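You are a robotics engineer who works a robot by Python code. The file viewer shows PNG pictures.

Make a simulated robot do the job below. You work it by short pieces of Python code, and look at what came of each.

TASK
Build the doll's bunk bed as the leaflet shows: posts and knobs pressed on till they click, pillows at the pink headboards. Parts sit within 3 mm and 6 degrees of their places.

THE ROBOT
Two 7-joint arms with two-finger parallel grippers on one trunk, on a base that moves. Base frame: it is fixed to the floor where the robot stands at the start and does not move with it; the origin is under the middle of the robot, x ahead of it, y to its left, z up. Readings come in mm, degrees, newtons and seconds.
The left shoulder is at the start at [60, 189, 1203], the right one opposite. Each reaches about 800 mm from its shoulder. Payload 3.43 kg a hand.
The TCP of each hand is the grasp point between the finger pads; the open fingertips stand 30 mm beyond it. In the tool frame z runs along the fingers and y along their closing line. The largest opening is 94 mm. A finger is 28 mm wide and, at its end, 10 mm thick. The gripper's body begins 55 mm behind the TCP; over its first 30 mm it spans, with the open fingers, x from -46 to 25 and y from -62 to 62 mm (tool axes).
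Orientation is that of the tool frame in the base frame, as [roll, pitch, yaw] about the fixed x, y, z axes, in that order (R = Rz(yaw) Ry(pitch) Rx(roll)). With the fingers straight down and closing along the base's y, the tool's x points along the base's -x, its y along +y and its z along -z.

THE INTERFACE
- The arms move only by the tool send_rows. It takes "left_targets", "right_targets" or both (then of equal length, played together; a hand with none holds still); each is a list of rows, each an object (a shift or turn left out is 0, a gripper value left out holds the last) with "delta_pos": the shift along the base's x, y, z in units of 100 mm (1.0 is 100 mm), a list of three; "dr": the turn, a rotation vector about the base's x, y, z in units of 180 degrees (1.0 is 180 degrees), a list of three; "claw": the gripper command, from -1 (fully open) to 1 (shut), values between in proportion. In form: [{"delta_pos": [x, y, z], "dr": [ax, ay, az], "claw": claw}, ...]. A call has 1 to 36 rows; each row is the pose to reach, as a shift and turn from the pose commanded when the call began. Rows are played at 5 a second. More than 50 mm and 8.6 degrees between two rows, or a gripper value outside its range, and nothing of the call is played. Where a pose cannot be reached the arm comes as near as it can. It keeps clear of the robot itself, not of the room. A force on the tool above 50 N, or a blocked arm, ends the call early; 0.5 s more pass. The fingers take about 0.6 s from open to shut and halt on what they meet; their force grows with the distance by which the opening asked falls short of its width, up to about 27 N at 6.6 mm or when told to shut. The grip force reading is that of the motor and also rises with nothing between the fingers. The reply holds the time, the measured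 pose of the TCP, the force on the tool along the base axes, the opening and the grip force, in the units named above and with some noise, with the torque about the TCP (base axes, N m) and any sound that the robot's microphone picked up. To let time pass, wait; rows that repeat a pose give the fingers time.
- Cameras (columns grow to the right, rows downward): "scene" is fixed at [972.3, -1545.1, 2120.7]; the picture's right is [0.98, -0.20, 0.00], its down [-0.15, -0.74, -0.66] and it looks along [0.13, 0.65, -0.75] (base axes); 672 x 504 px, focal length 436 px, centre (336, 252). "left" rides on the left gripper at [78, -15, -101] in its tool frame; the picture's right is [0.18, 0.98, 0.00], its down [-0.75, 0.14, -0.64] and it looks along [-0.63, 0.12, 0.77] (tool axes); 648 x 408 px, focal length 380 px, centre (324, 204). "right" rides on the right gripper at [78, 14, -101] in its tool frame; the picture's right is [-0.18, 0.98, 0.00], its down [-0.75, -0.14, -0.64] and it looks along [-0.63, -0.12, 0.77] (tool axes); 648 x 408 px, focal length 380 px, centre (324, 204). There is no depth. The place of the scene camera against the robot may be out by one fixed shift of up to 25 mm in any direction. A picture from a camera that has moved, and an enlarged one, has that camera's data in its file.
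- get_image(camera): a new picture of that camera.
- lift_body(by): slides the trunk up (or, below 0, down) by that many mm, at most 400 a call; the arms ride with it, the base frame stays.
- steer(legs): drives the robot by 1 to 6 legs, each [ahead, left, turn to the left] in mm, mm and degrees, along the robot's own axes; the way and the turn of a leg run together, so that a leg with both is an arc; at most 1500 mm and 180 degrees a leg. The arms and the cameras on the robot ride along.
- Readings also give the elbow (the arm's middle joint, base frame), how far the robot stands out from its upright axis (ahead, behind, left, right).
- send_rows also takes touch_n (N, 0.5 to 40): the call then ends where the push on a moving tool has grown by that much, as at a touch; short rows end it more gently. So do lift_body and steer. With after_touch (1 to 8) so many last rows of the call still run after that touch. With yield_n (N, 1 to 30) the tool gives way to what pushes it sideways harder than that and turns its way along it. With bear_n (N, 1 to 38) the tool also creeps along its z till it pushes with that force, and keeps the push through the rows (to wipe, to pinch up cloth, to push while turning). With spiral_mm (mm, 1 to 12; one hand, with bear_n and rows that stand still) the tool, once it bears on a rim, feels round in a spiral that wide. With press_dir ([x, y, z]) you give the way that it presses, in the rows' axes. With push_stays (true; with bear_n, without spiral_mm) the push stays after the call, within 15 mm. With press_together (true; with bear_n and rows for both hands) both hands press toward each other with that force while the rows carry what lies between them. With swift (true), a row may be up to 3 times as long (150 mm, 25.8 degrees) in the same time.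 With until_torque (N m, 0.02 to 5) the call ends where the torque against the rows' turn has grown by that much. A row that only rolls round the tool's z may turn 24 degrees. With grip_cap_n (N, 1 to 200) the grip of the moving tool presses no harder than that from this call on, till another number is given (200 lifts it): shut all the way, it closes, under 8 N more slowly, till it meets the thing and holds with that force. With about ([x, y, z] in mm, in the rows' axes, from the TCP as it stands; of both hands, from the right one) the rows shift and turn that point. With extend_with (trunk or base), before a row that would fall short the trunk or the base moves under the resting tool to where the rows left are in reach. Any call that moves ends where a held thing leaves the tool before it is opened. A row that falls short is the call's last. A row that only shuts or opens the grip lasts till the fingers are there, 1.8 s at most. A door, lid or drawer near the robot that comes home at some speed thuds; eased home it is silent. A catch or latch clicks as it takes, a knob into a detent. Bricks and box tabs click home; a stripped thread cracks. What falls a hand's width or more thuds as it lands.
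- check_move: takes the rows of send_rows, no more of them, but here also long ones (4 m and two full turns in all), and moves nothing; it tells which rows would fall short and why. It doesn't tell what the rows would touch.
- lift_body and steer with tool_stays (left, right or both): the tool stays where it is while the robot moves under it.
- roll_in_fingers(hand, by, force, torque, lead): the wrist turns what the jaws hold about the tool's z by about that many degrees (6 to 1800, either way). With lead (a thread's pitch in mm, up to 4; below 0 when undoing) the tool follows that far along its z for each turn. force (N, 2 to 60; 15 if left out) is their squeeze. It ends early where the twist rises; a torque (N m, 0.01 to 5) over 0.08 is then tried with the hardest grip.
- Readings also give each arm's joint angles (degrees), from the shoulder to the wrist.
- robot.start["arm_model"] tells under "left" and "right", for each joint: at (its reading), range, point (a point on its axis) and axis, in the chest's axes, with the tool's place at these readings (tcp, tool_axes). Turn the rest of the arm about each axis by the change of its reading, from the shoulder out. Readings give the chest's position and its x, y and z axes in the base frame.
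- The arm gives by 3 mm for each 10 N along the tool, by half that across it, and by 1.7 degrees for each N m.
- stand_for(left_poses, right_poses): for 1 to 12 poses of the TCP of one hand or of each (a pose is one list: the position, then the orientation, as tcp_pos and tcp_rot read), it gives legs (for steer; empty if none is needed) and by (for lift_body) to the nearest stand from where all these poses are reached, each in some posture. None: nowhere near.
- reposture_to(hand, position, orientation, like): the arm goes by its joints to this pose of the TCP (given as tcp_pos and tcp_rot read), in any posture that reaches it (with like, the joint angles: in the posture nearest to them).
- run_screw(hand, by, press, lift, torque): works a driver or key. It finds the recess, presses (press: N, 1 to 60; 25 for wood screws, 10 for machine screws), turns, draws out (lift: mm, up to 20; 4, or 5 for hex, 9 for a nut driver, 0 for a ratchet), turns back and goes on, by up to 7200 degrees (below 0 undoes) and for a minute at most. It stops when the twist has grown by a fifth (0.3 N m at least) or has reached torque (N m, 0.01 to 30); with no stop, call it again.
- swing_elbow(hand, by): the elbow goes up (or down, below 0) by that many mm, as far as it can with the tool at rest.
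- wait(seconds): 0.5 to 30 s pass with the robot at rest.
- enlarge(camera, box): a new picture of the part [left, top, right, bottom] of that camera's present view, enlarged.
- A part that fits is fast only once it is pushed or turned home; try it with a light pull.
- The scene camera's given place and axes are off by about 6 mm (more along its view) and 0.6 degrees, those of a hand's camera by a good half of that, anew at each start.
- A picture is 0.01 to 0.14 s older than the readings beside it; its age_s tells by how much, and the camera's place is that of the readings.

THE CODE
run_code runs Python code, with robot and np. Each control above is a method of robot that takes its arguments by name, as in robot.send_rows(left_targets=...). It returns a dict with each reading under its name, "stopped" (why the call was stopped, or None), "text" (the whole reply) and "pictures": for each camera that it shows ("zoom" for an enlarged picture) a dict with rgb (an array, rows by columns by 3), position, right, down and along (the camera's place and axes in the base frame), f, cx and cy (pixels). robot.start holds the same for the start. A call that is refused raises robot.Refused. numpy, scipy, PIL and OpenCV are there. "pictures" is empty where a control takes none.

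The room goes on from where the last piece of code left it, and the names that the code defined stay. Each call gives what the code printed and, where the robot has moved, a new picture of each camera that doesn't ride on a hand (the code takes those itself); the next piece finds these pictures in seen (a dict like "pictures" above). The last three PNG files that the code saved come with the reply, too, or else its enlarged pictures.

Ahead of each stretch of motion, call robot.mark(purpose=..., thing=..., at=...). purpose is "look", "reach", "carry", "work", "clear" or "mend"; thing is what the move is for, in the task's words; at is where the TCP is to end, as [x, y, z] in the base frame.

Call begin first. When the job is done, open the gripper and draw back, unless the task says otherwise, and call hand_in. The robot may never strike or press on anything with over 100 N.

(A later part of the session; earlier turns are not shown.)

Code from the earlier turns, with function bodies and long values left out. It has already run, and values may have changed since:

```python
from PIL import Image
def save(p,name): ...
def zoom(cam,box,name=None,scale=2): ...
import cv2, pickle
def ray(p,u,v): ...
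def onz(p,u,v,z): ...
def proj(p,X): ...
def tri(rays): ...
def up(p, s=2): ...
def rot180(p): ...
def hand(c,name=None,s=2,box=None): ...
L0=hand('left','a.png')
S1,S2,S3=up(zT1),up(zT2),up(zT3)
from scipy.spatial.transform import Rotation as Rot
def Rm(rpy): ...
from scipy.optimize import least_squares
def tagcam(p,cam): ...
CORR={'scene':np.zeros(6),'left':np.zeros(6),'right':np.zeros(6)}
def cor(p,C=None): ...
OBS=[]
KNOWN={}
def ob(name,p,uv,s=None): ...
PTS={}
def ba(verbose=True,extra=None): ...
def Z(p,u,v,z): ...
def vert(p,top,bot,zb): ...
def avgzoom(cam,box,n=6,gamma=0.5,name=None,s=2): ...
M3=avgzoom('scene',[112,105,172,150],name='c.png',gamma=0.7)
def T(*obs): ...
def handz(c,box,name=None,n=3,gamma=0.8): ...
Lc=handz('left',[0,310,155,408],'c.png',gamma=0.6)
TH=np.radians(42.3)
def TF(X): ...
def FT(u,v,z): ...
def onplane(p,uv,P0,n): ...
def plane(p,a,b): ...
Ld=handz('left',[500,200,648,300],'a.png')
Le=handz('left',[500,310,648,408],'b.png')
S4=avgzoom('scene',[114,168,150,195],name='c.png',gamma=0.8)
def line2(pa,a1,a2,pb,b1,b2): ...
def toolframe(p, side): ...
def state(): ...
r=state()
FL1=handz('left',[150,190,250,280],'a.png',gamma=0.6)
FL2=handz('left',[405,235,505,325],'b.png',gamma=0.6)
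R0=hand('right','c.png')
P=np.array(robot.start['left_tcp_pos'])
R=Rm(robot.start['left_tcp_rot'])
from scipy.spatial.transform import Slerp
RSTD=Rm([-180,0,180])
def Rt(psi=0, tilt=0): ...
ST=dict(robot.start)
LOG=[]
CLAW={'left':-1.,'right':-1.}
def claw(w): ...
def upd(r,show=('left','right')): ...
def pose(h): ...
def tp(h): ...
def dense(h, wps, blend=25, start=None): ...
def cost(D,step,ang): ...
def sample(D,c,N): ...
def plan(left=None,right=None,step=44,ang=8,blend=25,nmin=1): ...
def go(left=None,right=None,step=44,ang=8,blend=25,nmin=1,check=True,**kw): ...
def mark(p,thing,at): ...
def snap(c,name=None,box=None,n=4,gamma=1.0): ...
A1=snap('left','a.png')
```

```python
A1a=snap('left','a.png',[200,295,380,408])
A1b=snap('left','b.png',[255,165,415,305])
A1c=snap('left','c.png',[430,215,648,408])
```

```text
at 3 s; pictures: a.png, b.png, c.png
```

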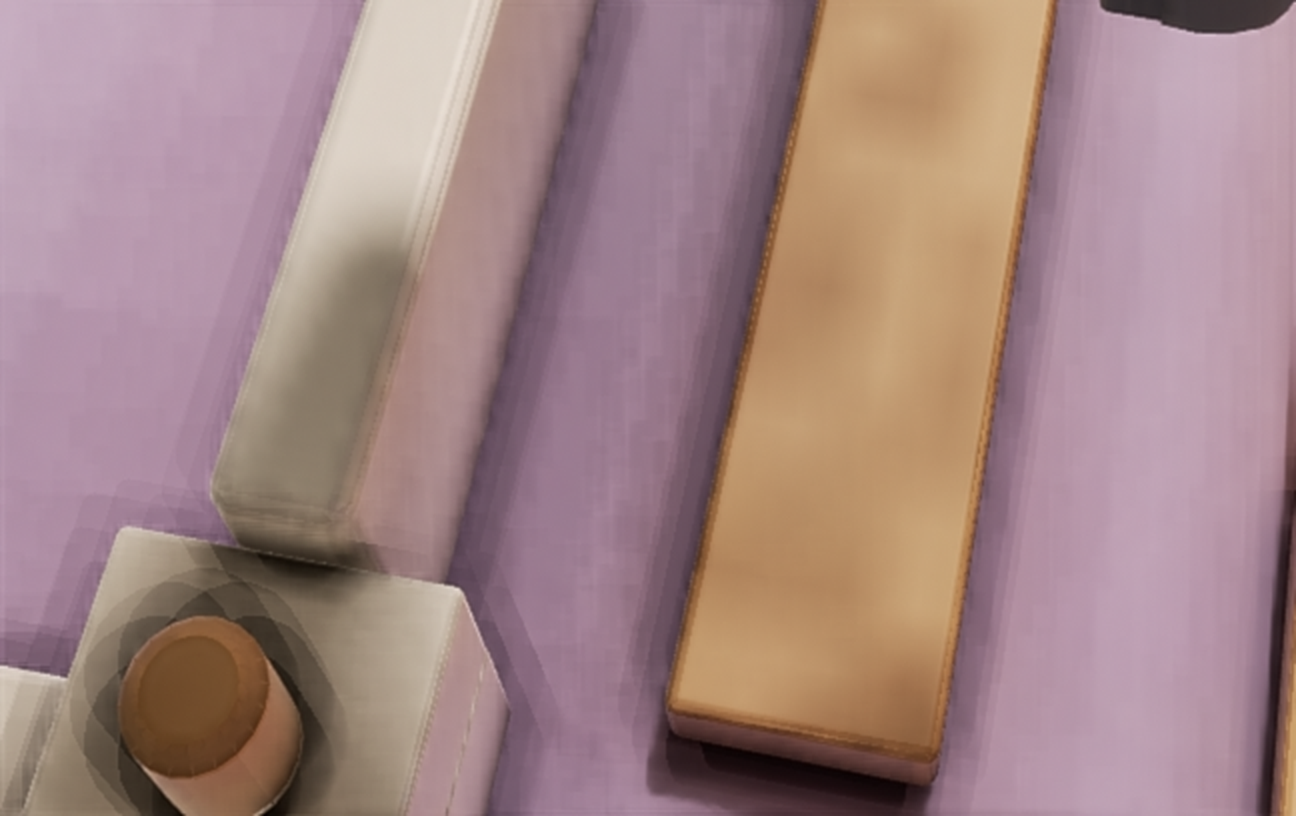

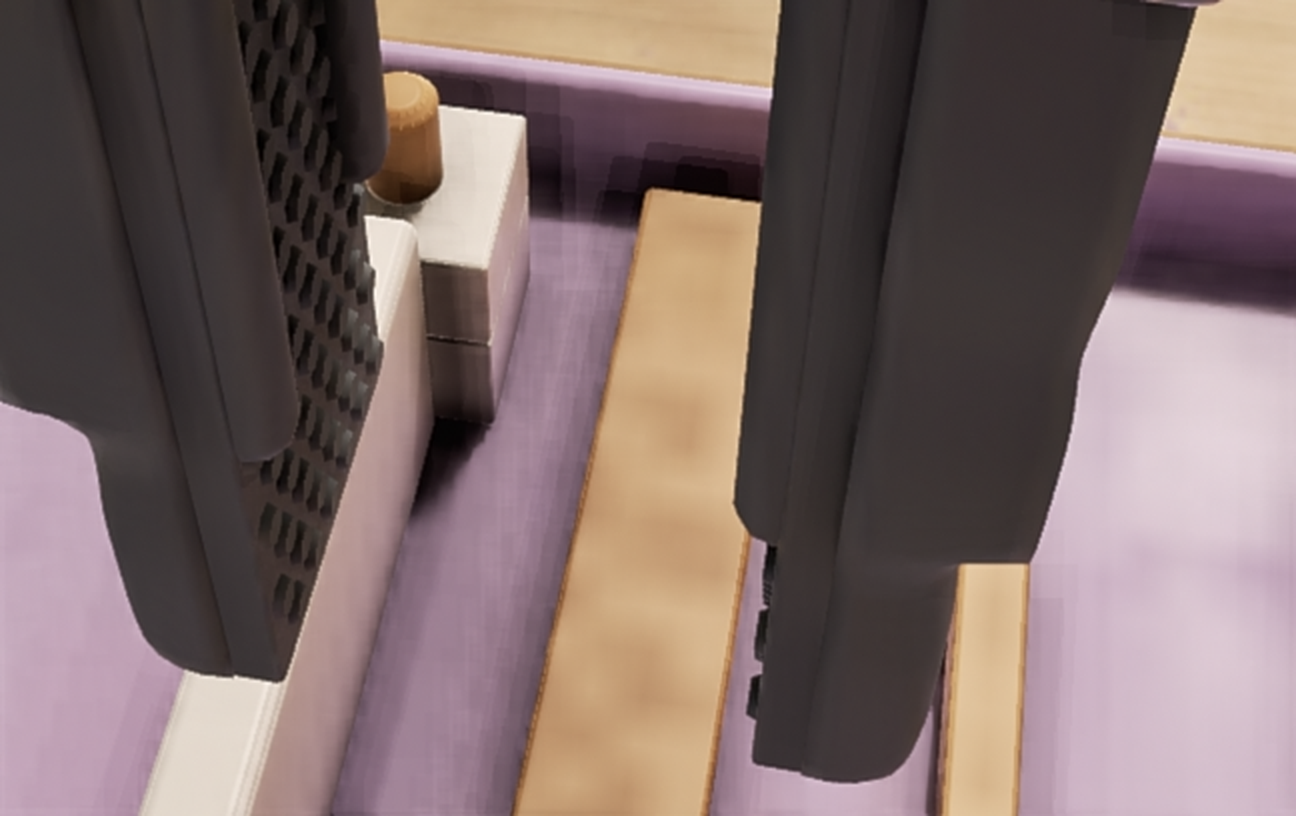

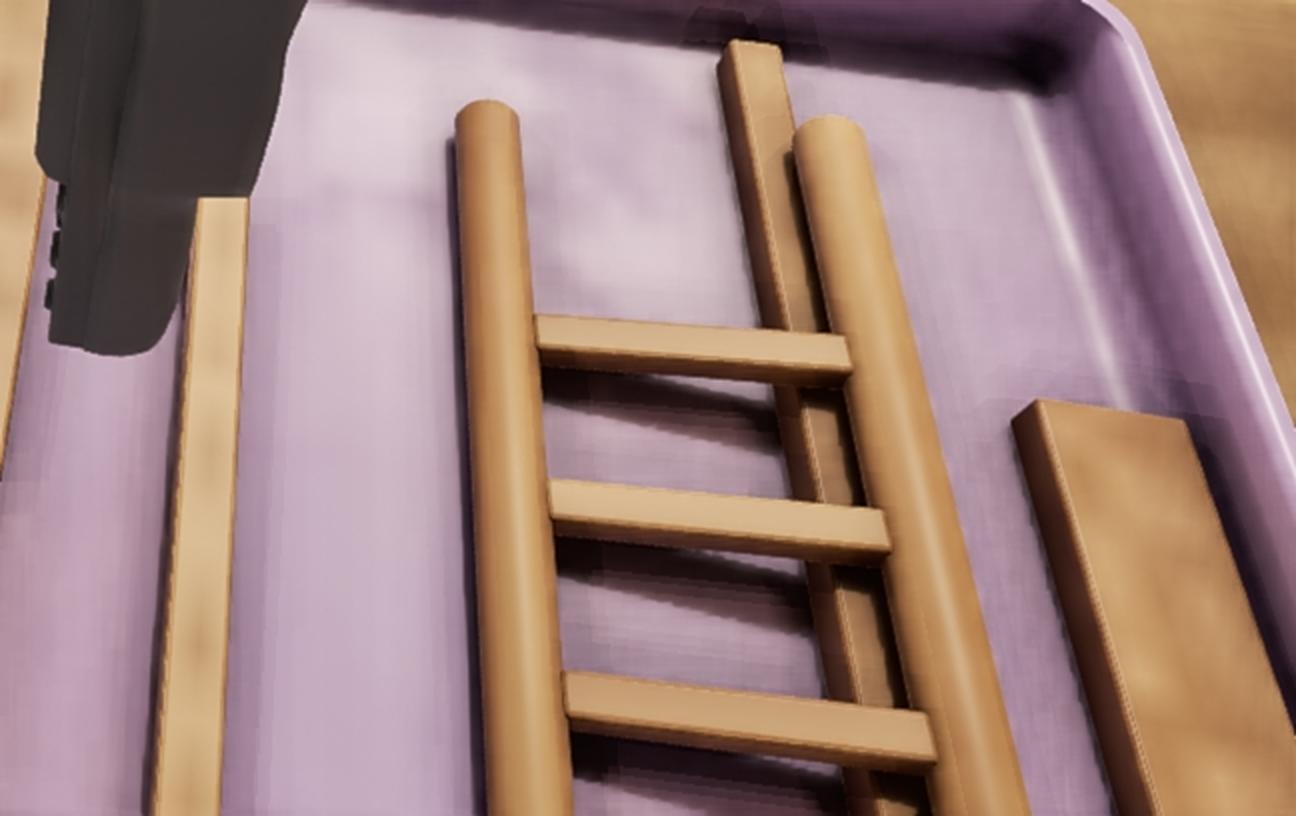

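```python
FOBS=[]  # (picture, tool P, tool R, opening, sx, sy, uv)
def fob(p,h,sx,sy,uv,st=None):
    st=ST if st is None else st
    FOBS.append((p,np.array(st[h+'_tcp_pos'],float),Rm(st[h+'_tcp_rot']),st[h+'_gripper_width'],sx,sy,np.array(uv,float)))
FG=np.array([13.3,0.6,30.])
def sig(p): return max(1.5,p['f']*(0.00025 if p['cam']=='scene' else 0.0011))
def ba(show=(),res=False):
    names=sorted({o[0] for o in OBS})
    names=[n for n in names if n in KNOWN or sum(o[0]==n for o in OBS)>1]
    idx={n:i for i,n in enumerate(names)}
    X0=[KNOWN[n][0] if n in KNOWN else tri([ray(cor(o[1]),*o[2]) for o in OBS if o[0]==n])[0] for n in names]
    obs=[o for o in OBS if o[0] in idx]
    pics={id(o[1]):o[1] for o in obs};pics.update({id(o[0]):o[0] for o in FOBS})
    def f(x):
        C={'scene':x[:6],'left':x[6:12],'right':x[12:18]};g=x[18:21];X=x[21:].reshape(-1,3)
        cp={k:cor(p,C) for k,p in pics.items()}
        r=[(proj(cp[id(p)],X[idx[n]])-uv)/sig(p) for n,p,uv,s in obs]
        r+=[(proj(cp[id(p)],P+R@np.array([sx*g[0],sy*(w/2+g[1]),g[2]]))-uv)/(sig(p)*1.3) for p,P,R,w,sx,sy,uv in FOBS]
        r+=[(X[idx[n]]-KNOWN[n][0])/KNOWN[n][1] for n in names if n in KNOWN]
        r+=[x[:3]/14,x[3:6]/0.4,x[6:9]/2,x[9:12]/0.25,x[12:15]/2,x[15:18]/0.25,(g-[13.5,.5,30])/[.7,.5,.3]]
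        return np.concatenate(r)
    s=least_squares(f,np.concatenate([CORR['scene'],CORR['left'],CORR['right'],FG,np.ravel(X0)]),loss='soft_l1',f_scale=2,max_nfev=30)
    x=s.x;CORR.update({'scene':x[:6],'left':x[6:12],'right':x[12:18]});FG[:]=x[18:21]
    X=x[21:].reshape(-1,3);PTS.update({n:X[i] for n,i in idx.items()})
    print({k:np.round(v,2).tolist() for k,v in CORR.items()},np.round(FG,2).tolist(),'rms',round(float(np.sqrt(np.mean(s.fun**2))),2))
    for n in (names if show=='all' else show): print(n,TF(PTS[n]),[np.round((proj(cor(o[1]),PTS[n])-o[2])/sig(o[1]),1).tolist() for o in obs if o[0]==n])
    if res: print('fingers',[np.round((proj(cor(p),P+R@np.array([sx*FG[0],sy*(w/2+FG[1]),FG[2]]))-uv)/sig(p),1).tolist() for p,P,R,w,sx,sy,uv in FOBS])
S0=robot.start
fob(FL1,'left',1,1,(612,717),S0);fob(FL1,'left',-1,1,(830,250),S0);fob(FL2,'left',1,-1,(489,684),S0);fob(FL2,'left',-1,-1,(484,135),S0)
fob(A1b,'left',1,1,(283,681));fob(A1b,'left',-1,1,(382,347));fob(A1b,'left',1,-1,(754,765))
ob('slatc1',A1a,(668,708));ob('slatc2',A1a,(939,757));ob('pegNF',A1a,(188,683));ob('pegFF',A1b,(402,91))
ob('slatc4',A1b,(649,188));ob('slatc4',S3,(1138,225))
ob('blkFF1',A1b,(526,116));ob('blkFF1',S3,(1040,142));ob('blkFF2',A1b,(486,267));ob('blkFF2',S3,(965,189))
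ob('blkNF1',A1a,(461,588));ob('blkNF1',S3,(605,386))
for n,a,b in [('s5',(S4,(911,340)),(Ld,(773,727))),('slatF1',(S4,(683,434)),(Le,(1008,110))),('slatF2',(S4,(580,502)),(Le,(1186,266))),('dowel',(S4,(286,72)),(Le,(132,613))),('rib',(S4,(1058,128)),(Ld,(300,530))),('pegNH',(M3,(146,362)),(Lc,(72,200)))]:
    ob(n,*a);ob(n,*b)
ba('all',True)
```

```text
{'scene': [8.08, 11.0, 9.57, 0.22, -0.44, -0.38], 'left': [-0.21, 1.85, -3.69, 0.21, 0.18, 0.2], 'right': [-0.0, -0.0, -0.0, 0.0, -0.0, 0.0]} [13.81, 0.47, 30.06] rms 1.35
blkFF1 [798.2 128.2 794.7] [[0.0, -0.5], [-0.4, 1.1]]
blkFF2 [775.9 128.6 793.7] [[0.0, -0.2], [-0.2, 0.4]]
blkNF1 [673.  129.1 795.1] [[-0.2, 0.3], [1.1, -0.6]]
dowel [437.   84.3 775. ] [[0.4, 0.1], [0.6, 0.5], [-0.3, -0.1], [-0.5, -0.4]]
knobA [615.1 119.6 773.2] [[0.1, -0.1], [0.0, 0.1]]
knobB [549.  137.4 773.5] [[0.5, -0.5], [0.2, 0.4]]
knobC [461.2   7.9 773.1] [[0.6, -0.5], [0.2, 0.4]]
lefttip [545.  243.9 959.5] [[-0.4, 0.2]]
matt [487.2 162.3 806.5] [[-1.3, 0.9], [-0.2, -0.7]]
pegFF [787.7 139.9 807.3] [[0.3, -0.3], [-0.6, -1.6], [-0.1, 0.9]]
pegNF [662.1 141.4 806.8] [[-0.2, -0.9], [-1.1, 0.5], [0.5, 0.3]]
pegNH [662.8 396.3 808. ] [[0.3, -0.5], [0.1, 0.3]]
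rib [501.5 -18.3 771.5] [[0.2, -0.2], [0.1, 0.2]]
righttip [ 170.3 -284.8  992.2] [[0.0, 0.2]]
s5 [455.7 -43.2 771.4] [[-0.1, 0.1], [-0.0, -0.1]]
slatF1 [421.6 -34.7 771.8] [[0.7, -0.5], [0.4, 0.1], [0.5, -0.4], [-0.1, 0.8]]
slatF2 [402.6 -35.  771.9] [[-0.3, 2.0], [-0.0, -0.0], [-0.4, -1.1], [-0.1, -0.5]]
slatc1 [673.4 116.7 772.1] [[-1.2, 0.3], [-0.4, 0.2], [0.4, -0.2]]
slatc2 [673.6  97.3 771.4] [[0.2, 0.7], [0.8, -1.1], [-0.5, -0.1]]
slatc4 [809.1 114.8 772. ] [[0.0, -0.1], [-0.0, 0.1]]
fingers [[2.3, 6.2], [2.7, 1.2], [1.5, 4.0], [1.0, 1.2], [-1.9, -8.7], [-2.4, -3.7], [-6.2, -12.1]]
at 3 s; pictures: none, as the robot has not moved
```

```python
def shift(a,b,box):
    l,t,r,bb=box
    A=cv2.cvtColor(a['rgb'],cv2.COLOR_RGB2GRAY).astype(np.float32);B=cv2.cvtColor(b['rgb'],cv2.COLOR_RGB2GRAY).astype(np.float32)
    g=lambda I: cv2.GaussianBlur(np.hypot(cv2.Sobel(np.sqrt(I),cv2.CV_32F,1,0),cv2.Sobel(np.sqrt(I),cv2.CV_32F,0,1)),(0,0),1.5)
    m=cv2.matchTemplate(g(B)[t-10:bb+10,l-10:r+10],g(A)[t:bb,l:r],cv2.TM_CCOEFF_NORMED)
    y,x=np.unravel_index(m.argmax(),m.shape)
    sub=lambda a,b,c:(a-c)/(2*(a-2*b+c))
    return round(x-10+sub(*m[y,x-1:x+2]),2),round(y-10+sub(*m[y-1:y+2,x]),2),round(float(m.max()),2)
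SCR=[(153,116,213,176),(324,135,384,195),(786,185,846,245),(998,210,1058,270)]
A1n=snap('left',n=1)
for b in SCR: print(shift(L0,A1,b),shift(A1,A1n,b))
im=np.vstack([L0['rgb'][:340],A1['rgb'][:340]]); Image.fromarray((255*(im/255.)**.5).astype(np.uint8)).save('a.png')
R1=snap('right'); print([shift(R0,R1,b) for b in [(383,183,443,243),(880,127,940,187),(1064,107,1124,167)]])
print(proj(A1,ray(A1b,283,681)[0]+100*ray(A1b,283,681)[1]), proj(L0,ray(FL1,612,717)[0]+100*ray(FL1,612,717)[1]))
```

```text
(np.float64(0.35), np.float64(0.63), 0.9) (np.float64(-0.06), np.float64(0.0), 0.99)
(np.float64(-0.75), np.float64(0.9), 0.56) (np.float64(0.02), np.float64(-0.0), 0.99)
(np.float64(-0.54), np.float64(0.51), 0.53) (np.float64(-0.04), np.float64(0.01), 0.99)
(np.float64(-0.22), np.float64(0.51), 0.56) (np.float64(-0.11), np.float64(-0.04), 0.99)
[(np.float64(-0.1), np.float64(-0.08), 0.98), (np.float64(0.01), np.float64(0.03), 1.0), (np.float64(0.01), np.float64(-0.02), 1.0)]
[544.8 563.7] [392.1 538.2]
at 3 s; pictures: a.png
```

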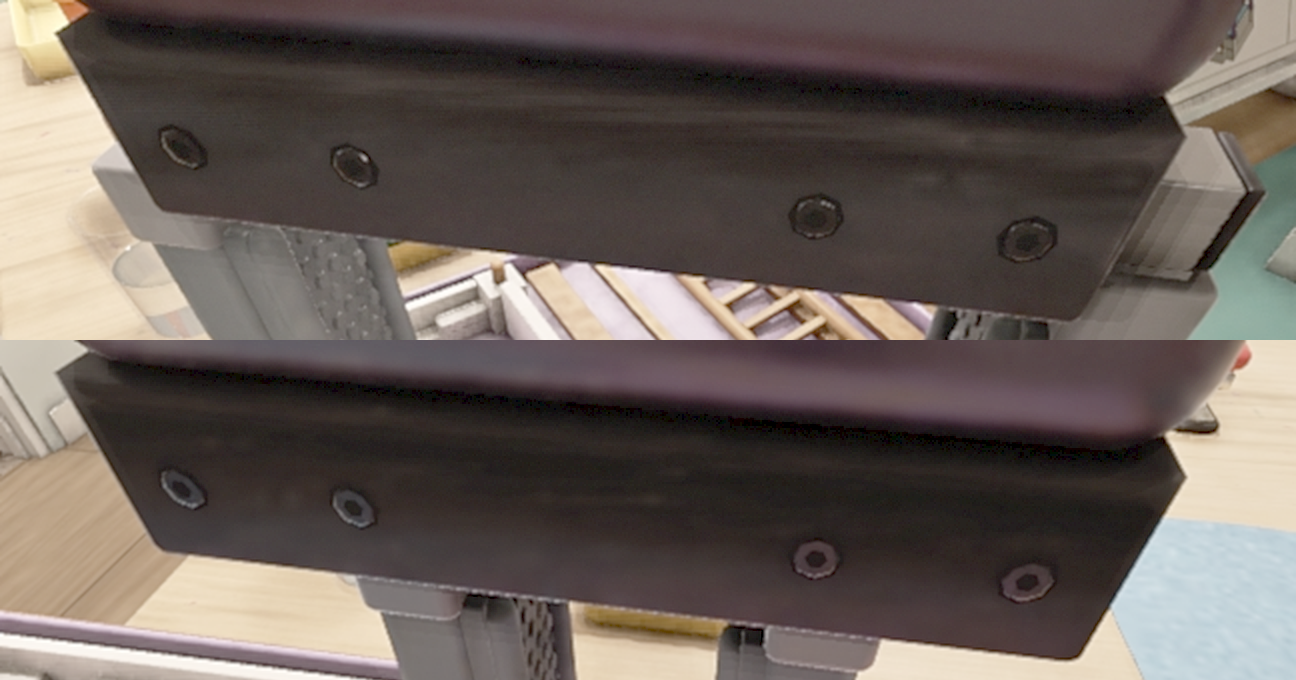

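```python
def intool(p,P,R): return np.round(R.T@(p['position']-P),2).tolist(),np.round(R.T@p['along'],4).tolist(),np.round(R.T@p['right'],4).tolist()
print(intool(L0,np.array(S0['left_tcp_pos']),Rm(S0['left_tcp_rot'])))
print(intool(FL1,np.array(S0['left_tcp_pos']),Rm(S0['left_tcp_rot'])))
print(intool(A1,*pose('left')))
print(intool(A1b,*pose('left')))
print(intool(R0,np.array(S0['right_tcp_pos']),Rm(S0['right_tcp_rot'])))
print(intool(R1,*pose('right')))
for p,P,R,w,sx,sy,uv in FOBS:
    o,d=ray(p,*uv);o=R.T@(o-P);d=R.T@d
    print(w,sx,sy,o+d*(30-o[2])/d[2])
```

```text
([76.7, -15.7, -102.0], [-0.6299, 0.1166, 0.7679], [-0.1838, -0.9829, -0.0016])
([76.7, -15.7, -102.0], [-0.6299, 0.1166, 0.7679], [-0.1838, -0.9829, -0.0016])
([78.97, -17.08, -100.76], [-0.6315, 0.1165, 0.7665], [-0.183, -0.9831, -0.0013])
([78.97, -17.08, -100.76], [-0.6315, 0.1165, 0.7665], [-0.183, -0.9831, -0.0013])
([75.62, 15.42, -100.96], [-0.6296, -0.1173, 0.7681], [0.1816, -0.9834, -0.0012])
([75.8, 15.52, -100.93], [-0.6301, -0.118, 0.7675], [0.1815, -0.9834, -0.0021])
93.8 1 1 [10.8 48.  30. ]
93.8 -1 1 [-15.5  47.8  30. ]
93.8 1 -1 [ 10.7 -46.   30. ]
93.8 -1 -1 [-16.  -45.9  30. ]
30.3 1 1 [13.2 15.1 30. ]
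30.3 -1 1 [-14.7  15.3  30. ]
30.3 1 -1 [ 13.4 -16.2  30. ]
at 3 s; pictures: none, as the robot has not moved
```

```python
def axes(p):
    A=np.array([p['right'],p['down'],p['along']],float).T;U,_,Vt=np.linalg.svd(A);return U@Vt
MOUNT={'left':(np.array([78.,-15,-101]),Rot.from_matrix([Rm(S0['left_tcp_rot']).T@axes(L0),pose('left')[1].T@axes(A1)]).mean().as_matrix()),
       'right':(np.array([78.,14,-101]),Rot.from_matrix([Rm(S0['right_tcp_rot']).T@axes(R0),pose('right')[1].T@axes(R1)]).mean().as_matrix())}
def ptool(p):
    m,A=MOUNT[p['cam']];R=axes(p)@A.T;return np.array(p['position'])-R@m,R
def cpose(h):
    p=rot180(robot.get_image(camera=h)['pictures'][h]);p['cam']=h;return ptool(p)
CP={h:cpose(h) for h in('left','right')}
def pose(h): return CP[h][0].copy(),CP[h][1].copy()
def tp(h): return TF(CP[h][0])
def angs(R): return Rot.from_matrix(Rot.from_euler('z',-TH).as_matrix()@R@RSTD.T).as_euler('xyz',degrees=True)
def upd(r,show=('left','right')):
    for k,v in r.items():
        if k!='pictures': ST[k]=v
    LOG.append(r.get('text'))
    for h in('left','right'): CP[h]=cpose(h)
    s=''
    for h in show:
        s+=f"{h}: T{tp(h)} (rd{TF(ST[h+'_tcp_pos'])-tp(h)}) ang{np.round(angs(CP[h][1]),2).tolist()} w{ST[h+'_gripper_width']} g{ST[h+'_gripper_force']} F{TF(ST[h+'_ft_force'])} M{np.round(TF(ST[h+'_ft_torque']),2).tolist()}\n"
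    extra={k:v for k,v in r.items() if k not in robot.start and k!='pictures' and 'allow a turn' not in k}
    print(f"t={ST['time_s']} stopped={r['stopped']} {extra if extra else ''}\n"+s,end='')
    return r
FOBS=[(p,*ptool(p),w,sx,sy,uv) for p,P,R,w,sx,sy,uv in FOBS]
def fob(p,sx,sy,uv,w=None):
    FOBS.append((p,*ptool(p),ST[p['cam']+'_gripper_width'] if w is None else w,sx,sy,np.array(uv,float)))
P,R=ptool(L0);KNOWN['lefttip']=(P+R@np.array([0,47,30]),1.)
P,R=ptool(R0);KNOWN['righttip']=(P+R@np.array([0,47,30]),1.)
ba('all',True); print(tp('left'),angs(CP['left'][1]))
FR1=snap('right','a.png',[130,235,230,325],gamma=0.5)
FR2=snap('right','b.png',[400,190,500,280],gamma=0.5)
```

```text
{'scene': [16.09, 4.43, 6.12, 0.12, -0.52, -0.57], 'left': [1.31, 1.51, -4.04, 0.37, 0.05, 0.01], 'right': [-0.0, 0.0, 0.0, 0.0, -0.0, -0.0]} [13.66, 0.73, 30.05] rms 0.7
blkFF1 [799.3 127.5 795.3] [[0.0, -0.5], [-0.4, 1.0]]
blkFF2 [776.8 127.8 794.3] [[0.0, -0.2], [-0.2, 0.4]]
blkNF1 [673.6 127.8 795.8] [[-0.2, 0.3], [1.0, -0.6]]
dowel [437.6  82.3 775.7] [[0.3, 0.1], [0.5, 0.4], [-0.4, -0.1], [-0.6, -0.5]]
knobA [615.8 118.3 773.8] [[0.0, -0.1], [0.0, 0.1]]
knobB [549.5 135.8 774.1] [[0.4, -0.4], [0.1, 0.3]]
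knobC [462.1   6.  773.9] [[0.5, -0.4], [0.1, 0.4]]
lefttip [545.4 242.6 960.4] [[-0.2, 0.0]]
matt [487.5 160.6 807.1] [[-1.5, 1.1], [-0.3, -0.8]]
pegFF [788.7 139.2 807.8] [[0.4, -0.4], [-0.5, -1.3], [-0.1, 0.8]]
pegNF [662.7 140.1 807.4] [[-0.2, -0.7], [-0.7, 0.5], [0.4, 0.2]]
pegNH [662.6 395.8 807.9] [[0.2, -0.4], [0.1, 0.2]]
rib [502.5 -20.2 772.4] [[0.2, -0.2], [0.1, 0.2]]
righttip [ 172.8 -285.1  992.2] [[0.1, 0.1]]
s5 [456.8 -45.2 772.3] [[-0.1, 0.1], [-0.0, -0.1]]
slatF1 [422.6 -36.8 772.7] [[0.7, -0.5], [0.4, 0.1], [0.5, -0.4], [-0.1, 0.8]]
slatF2 [403.6 -37.1 772.7] [[-0.3, 2.0], [-0.0, 0.0], [-0.4, -1.1], [-0.1, -0.5]]
slatc1 [674.2 115.4 772.7] [[-1.1, 0.3], [-0.2, 0.3], [0.4, -0.3]]
slatc2 [674.4  96.  772. ] [[0.2, 0.7], [0.9, -1.0], [-0.5, -0.1]]
slatc4 [810.3 114.1 772.5] [[-0.0, 0.1], [0.1, -0.1]]
fingers [[-0.3, 0.1], [0.3, -2.2], [0.4, -0.3], [0.5, -0.6], [0.2, 0.8], [-0.2, 6.3], [-0.6, -0.8]]
[707.4 107.1 881.1] [ 0.   0.  -0.8]
at 3 s; pictures: a.png, b.png
```

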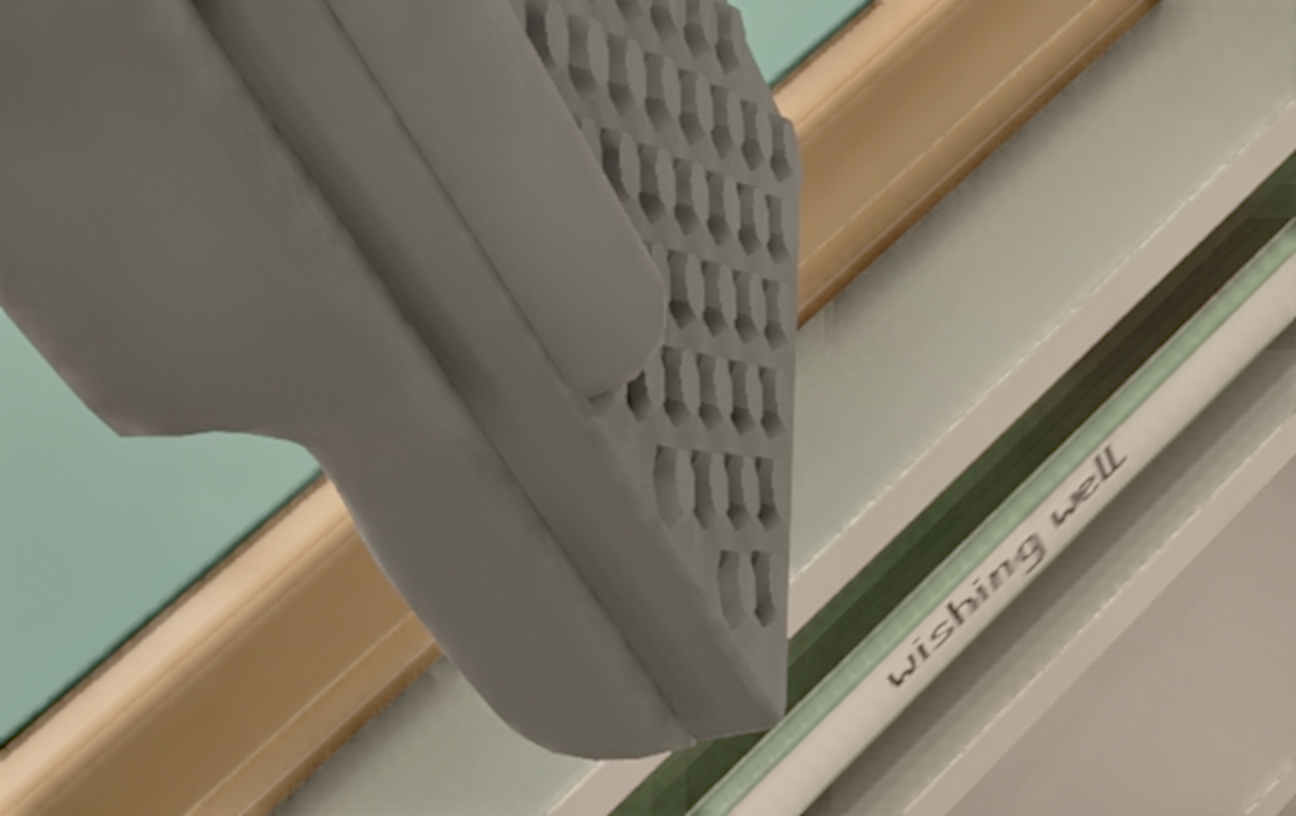

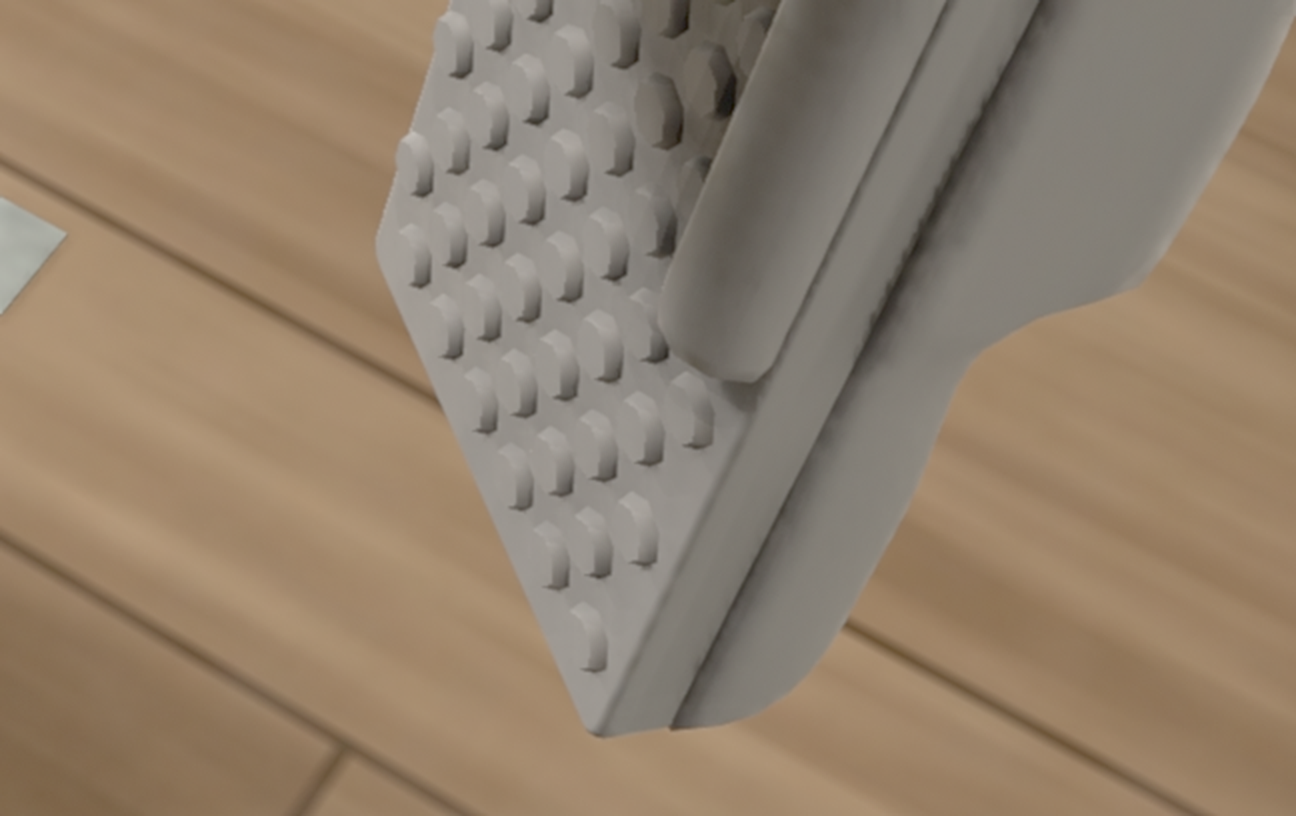

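```python
del FOBS[5]
fob(FR1,1,1,(784,722));fob(FR1,-1,1,(799,130));fob(FR2,1,-1,(597,738));fob(FR2,-1,-1,(377,249))
ba(['slatc1','slatc2','slatc4'],True)
c=(TF(PTS['slatc1'])+TF(PTS['slatc2']))/2
go(left=[((709,c[1]-0.3,815),Rt(-0.6),27),((709,c[1]-0.3,803),)],step=30);
A2=snap('left','a.png')
```

```text
{'scene': [15.04, 5.24, 7.27, 0.15, -0.51, -0.57], 'left': [1.32, 1.55, -4.14, 0.41, 0.05, 0.03], 'right': [1.2, 0.19, -0.16, -0.07, 0.18, -0.01]} [13.67, 0.72, 30.06] rms 0.62
slatc1 [674.2 115.4 773. ] [[-1.1, 0.3], [-0.3, 0.3], [0.4, -0.3]]
slatc2 [674.4  96.  772.4] [[0.2, 0.7], [0.8, -1.0], [-0.5, -0.1]]
slatc4 [810.1 114.  772.9] [[-0.0, 0.0], [0.0, -0.1]]
fingers [[-0.1, 0.8], [0.4, -1.7], [0.1, 0.0], [0.2, -0.4], [0.3, 1.4], [-0.8, -0.4], [-0.7, -2.1], [0.3, 3.3], [-0.1, 0.3], [0.7, -0.5]]
t=4.0 stopped=None 
left: T[707.4 105.7 804.4] (rd[-0.  -0.3 -0.5]) ang[0.13, 0.2, -0.56] w26.3 g0.1 F[ 0.4  0.7 -0.3] M[0.04, -0.01, 0.0]
at 4 s; pictures: scene, a.png
```

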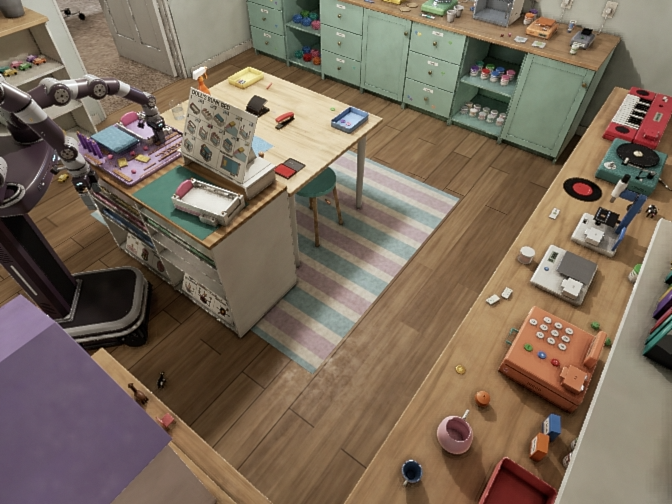

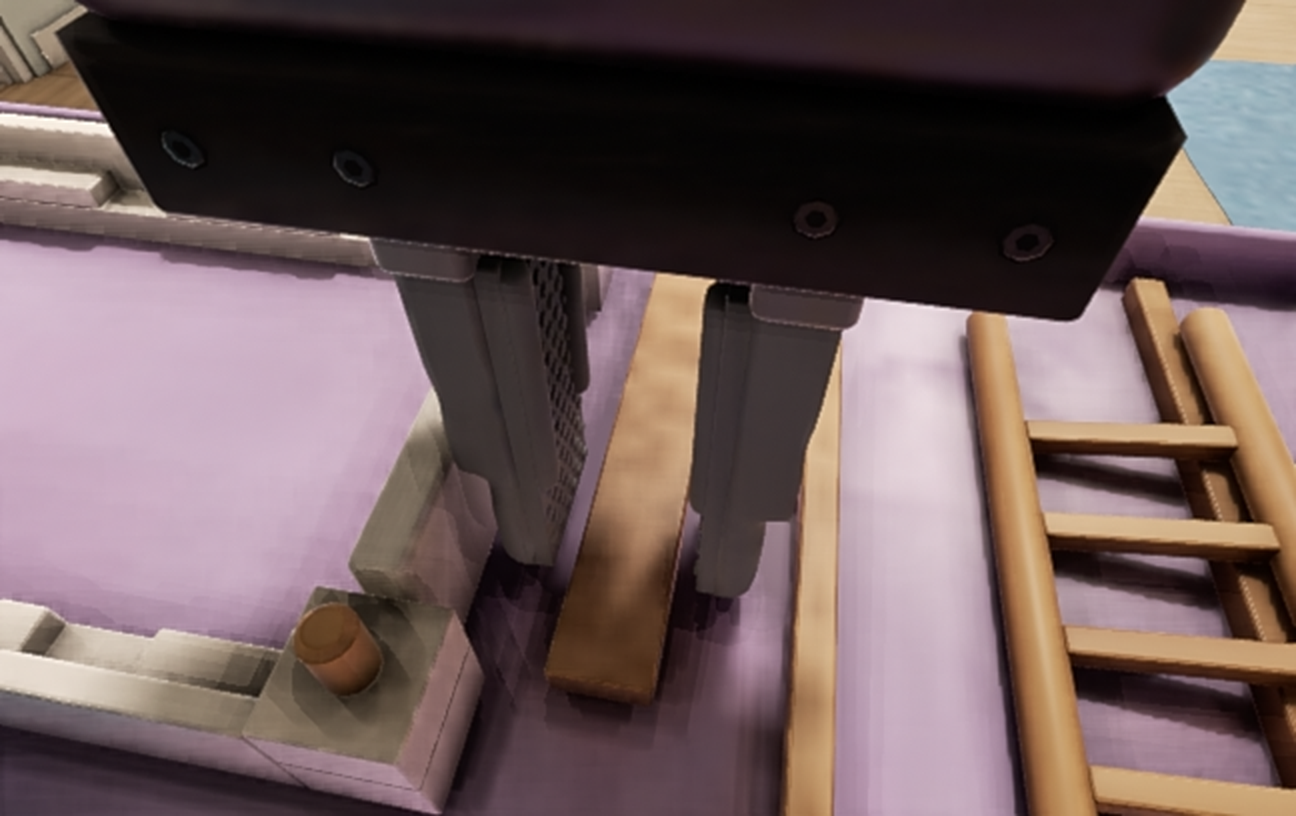

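```python
A2z=snap('left','a.png',[120,270,360,408])
p=tp('left')
go(left=[((p[0],p[1],790),)],step=1.6,touch_n=2.5);
print(ST['text'])
```

```text
t=6.1 stopped=stopped in row 8 (left hand): the force on the tool changed by as much as was asked; the commanded pose now lies on the row's line, as far along as the tool got {'stopped in row 8 (left hand)': "the force on the tool changed by as much as was asked; the commanded pose now lies on the row's line, as far along as the tool got"}
left: T[706.7 105.7 796.1] (rd[-1.1 -0.  -0.9]) ang[0.02, 0.19, -0.51] w26.3 g0.0 F[-0.1 -0.   1.9] M[0.05, -0.0, 0.01]
time_s: 6.1
left_tcp_pos: [450.8, 553.0, 795.2]
left_tcp_rot: [179.9, -0.2, -138.1]
left_ft_force: [-0.1, -0.1, 1.9]
left_ft_torque: [0.04, 0.03, 0.01]
left_gripper_width: 26.3
left_gripper_force: 0.0
left_joint angles: [43.0, 86.9, 7.9, 38.7, 0.0, 46.6, -1.2]
left_elbow: [289.0, 403.3, 1164.2]
right_tcp_pos: [317.9, -143.0, 1022.1]
right_tcp_rot: [-179.9, 0.0, -180.0]
right_ft_force: [0.1, -0.2, -0.3]
right_ft_torque: [-0.01, 0.0, 0.0]
right_gripper_width: 94.1
right_gripper_force: 0.0
right_joint angles: [-9.9, 11.2, 20.8, 129.8, -0.2, 18.1, 10.0]
right_elbow: [201.0, -163.8, 1477.5]
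left joints allow a turn about the tool's z of: [170.0, -170.0]
trunk travel left (down, up): [-775.0, 215.0]
robot x, y, heading: [-1.3, 4.3, -0.1]
stands out: [506.0, 230.0, 608.0, 263.0]
chest position: [2.1, 1.8, 1203.2]
chest axes: [[1.0, 0.0, -0.0014], [0.0, 1.0, -0.0011], [0.0014, 0.0011, 1.0]]
stopped in row 8 (left hand): the force on the tool changed by as much as was asked; the commanded pose now lies on the row's line, as far along as the tool got
at 6 s; pictures: scene, a.png
```

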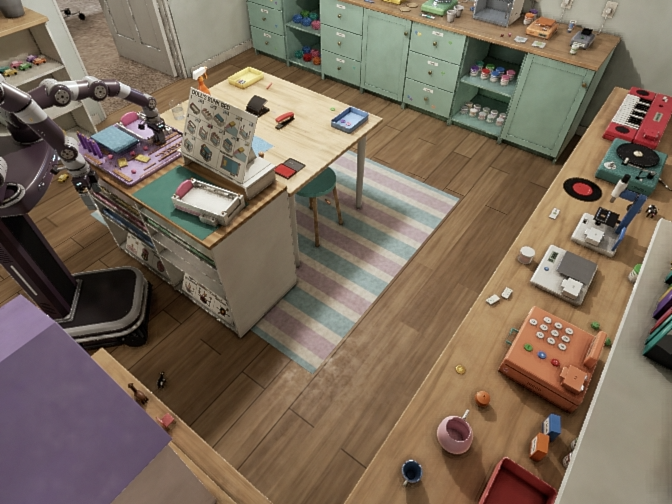

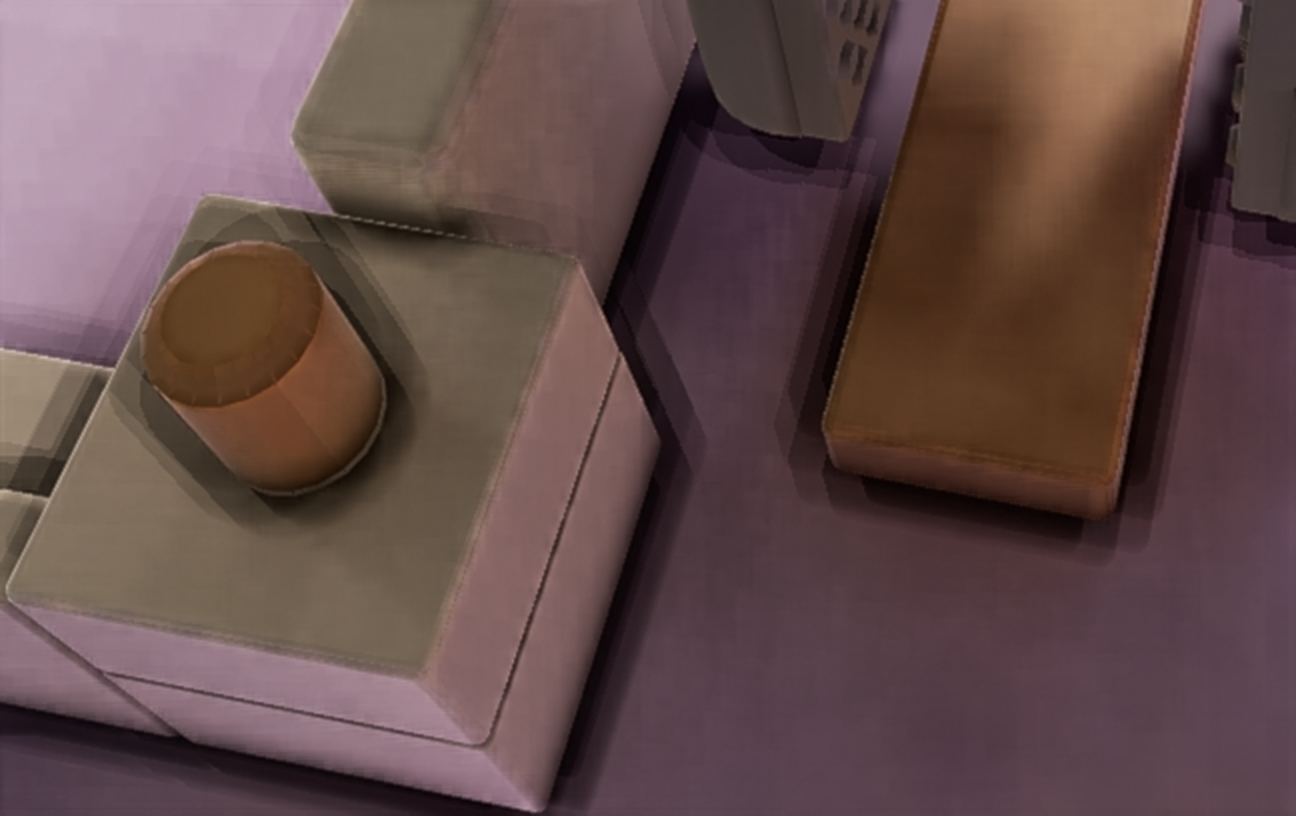

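```python
FLOOR=766.1
ob('slatc1',A2z,(824,425));ob('slatc2',A2z,(1117,478));ob('pegNF',A2z,(223,305));ob('blkNF1',A2z,(579,258))
def grip(h,w=0,dz=0,**kw):
    r=robot.send_rows(**{h+'_targets':[{'delta_pos':[0,0,dz/100],'claw':claw(w)}]*(2 if dz else 1)},**kw);CLAW[h]=claw(w);return upd(r,[h])
grip('left',0,1.2);
G4=tp('left')
mark('carry','slat',(493,-474,830))
go(left=[((G4[0]-2,G4[1],850),),((640,100,930),)]);
A3=snap('left','a.png')
```

```text
t=6.6 stopped=None 
left: T[706.5 106.2 796.5] (rd[-1.7 -0.8  1.4]) ang[0.09, 0.35, -0.55] w18.8 g26.8 F[ 0.7 -0.1 -0.4] M[-0.02, -0.02, -0.01]
t=8.1 stopped=None 
left: T[639.1 101.2 929.4] (rd[-0.3  0.2  0.3]) ang[0.14, 0.1, -0.48] w18.8 g27.0 F[ 0.6 -0.2  0.5] M[-0.01, 0.01, 0.05]
at 8 s; pictures: scene, a.png
```

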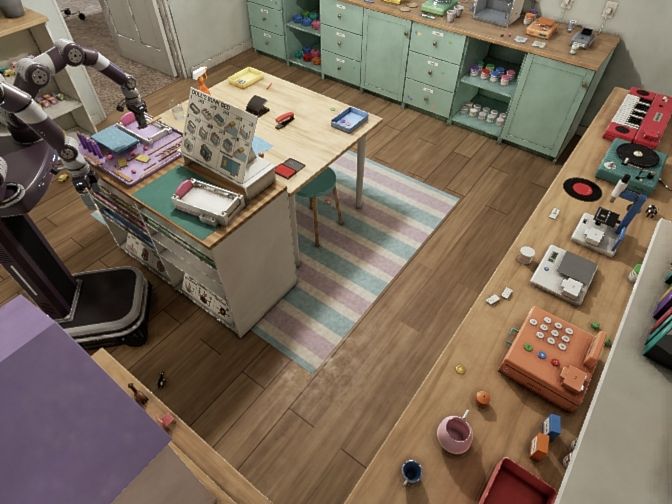

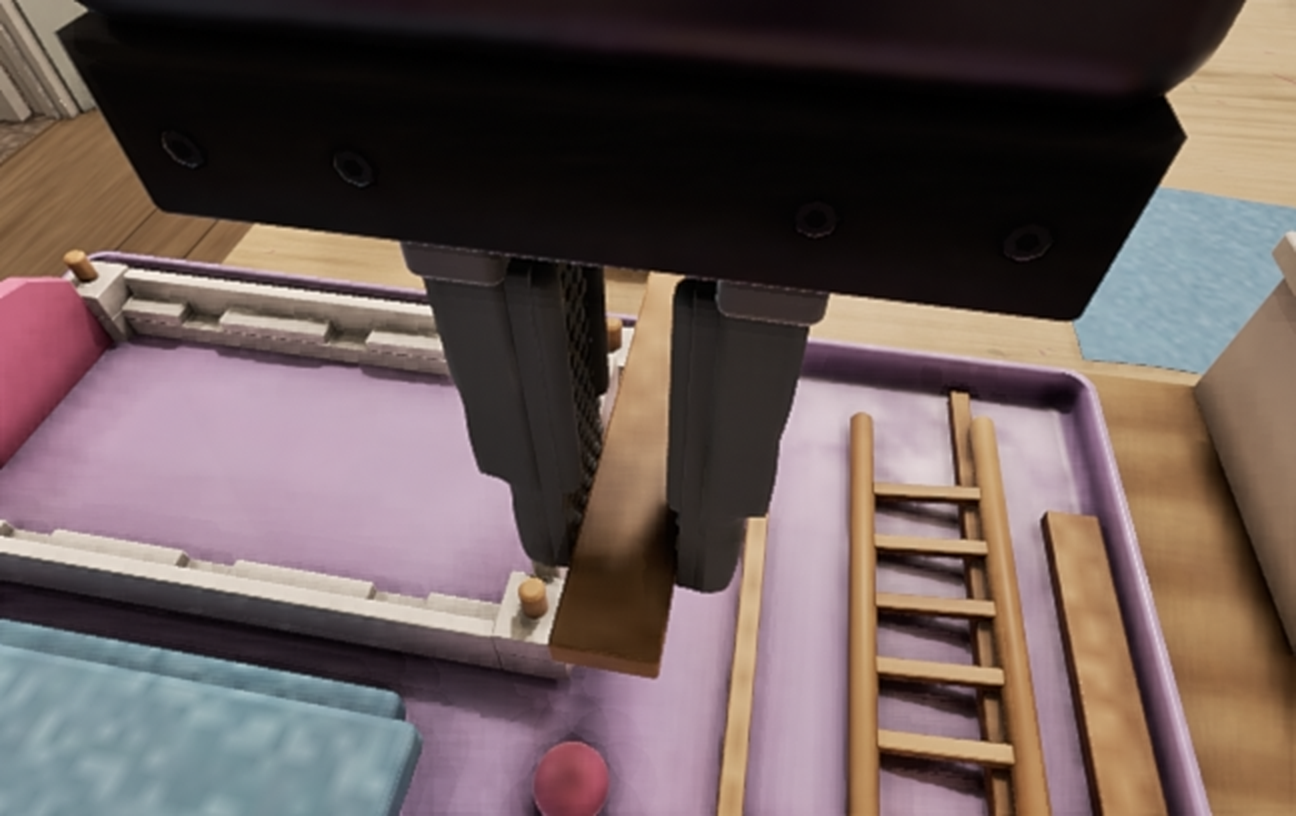

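```python
A3a=snap('left','a.png',[400,180,648,408])
A3b=snap('left','b.png',[0,115,330,345])
A3c=snap('left','c.png',[220,260,420,408])
def base():
    # base pose in the table frame, from the chest
    c=np.array(ST['chest position']);ax=np.array(ST['chest axes'])[0]
    return TF(c)[:2],np.degrees(np.arctan2(ax[1],ax[0])-TH)
def drive(u,v,hd=0,**kw):
    (u0,v0),h0=base();dth=np.radians(hd-h0)
    d=Rot.from_euler('z',-np.radians(h0)-dth/2).apply([u-u0,v-v0,0])/np.sinc(dth/2/np.pi)
    r=robot.steer(legs=[[float(d[0]),float(d[1]),float(hd-h0)]],**kw);upd(r);print('base',base(),ST['robot x, y, heading']);return r
print(base())
drive(100,-245,0);
```

```text
(array([ 2.9, -0.1]), np.float64(-42.3))
t=10.6 stopped=None 
left: T[495.8 263.6 927.9] (rd[0.2 0.4 1.1]) ang[-0.05, 0.14, 42.2] w18.8 g27.1 F[-0.4  0.4  0.1] M[-0.02, -0.01, 0.0]
right: T[ 414.6 -384.5 1021. ] (rd[0.1 1.2 2.5]) ang[-0.15, -0.03, 0.26] w94.1 g0.1 F[-0.5  0.9  0. ] M[-0.02, -0.02, -0.03]
base (array([  96.5, -241.4]), np.float64(0.40226526813413066)) [234.3, -112.4, 42.7]
at 11 s; pictures: scene, a.png, b.png, c.png
```

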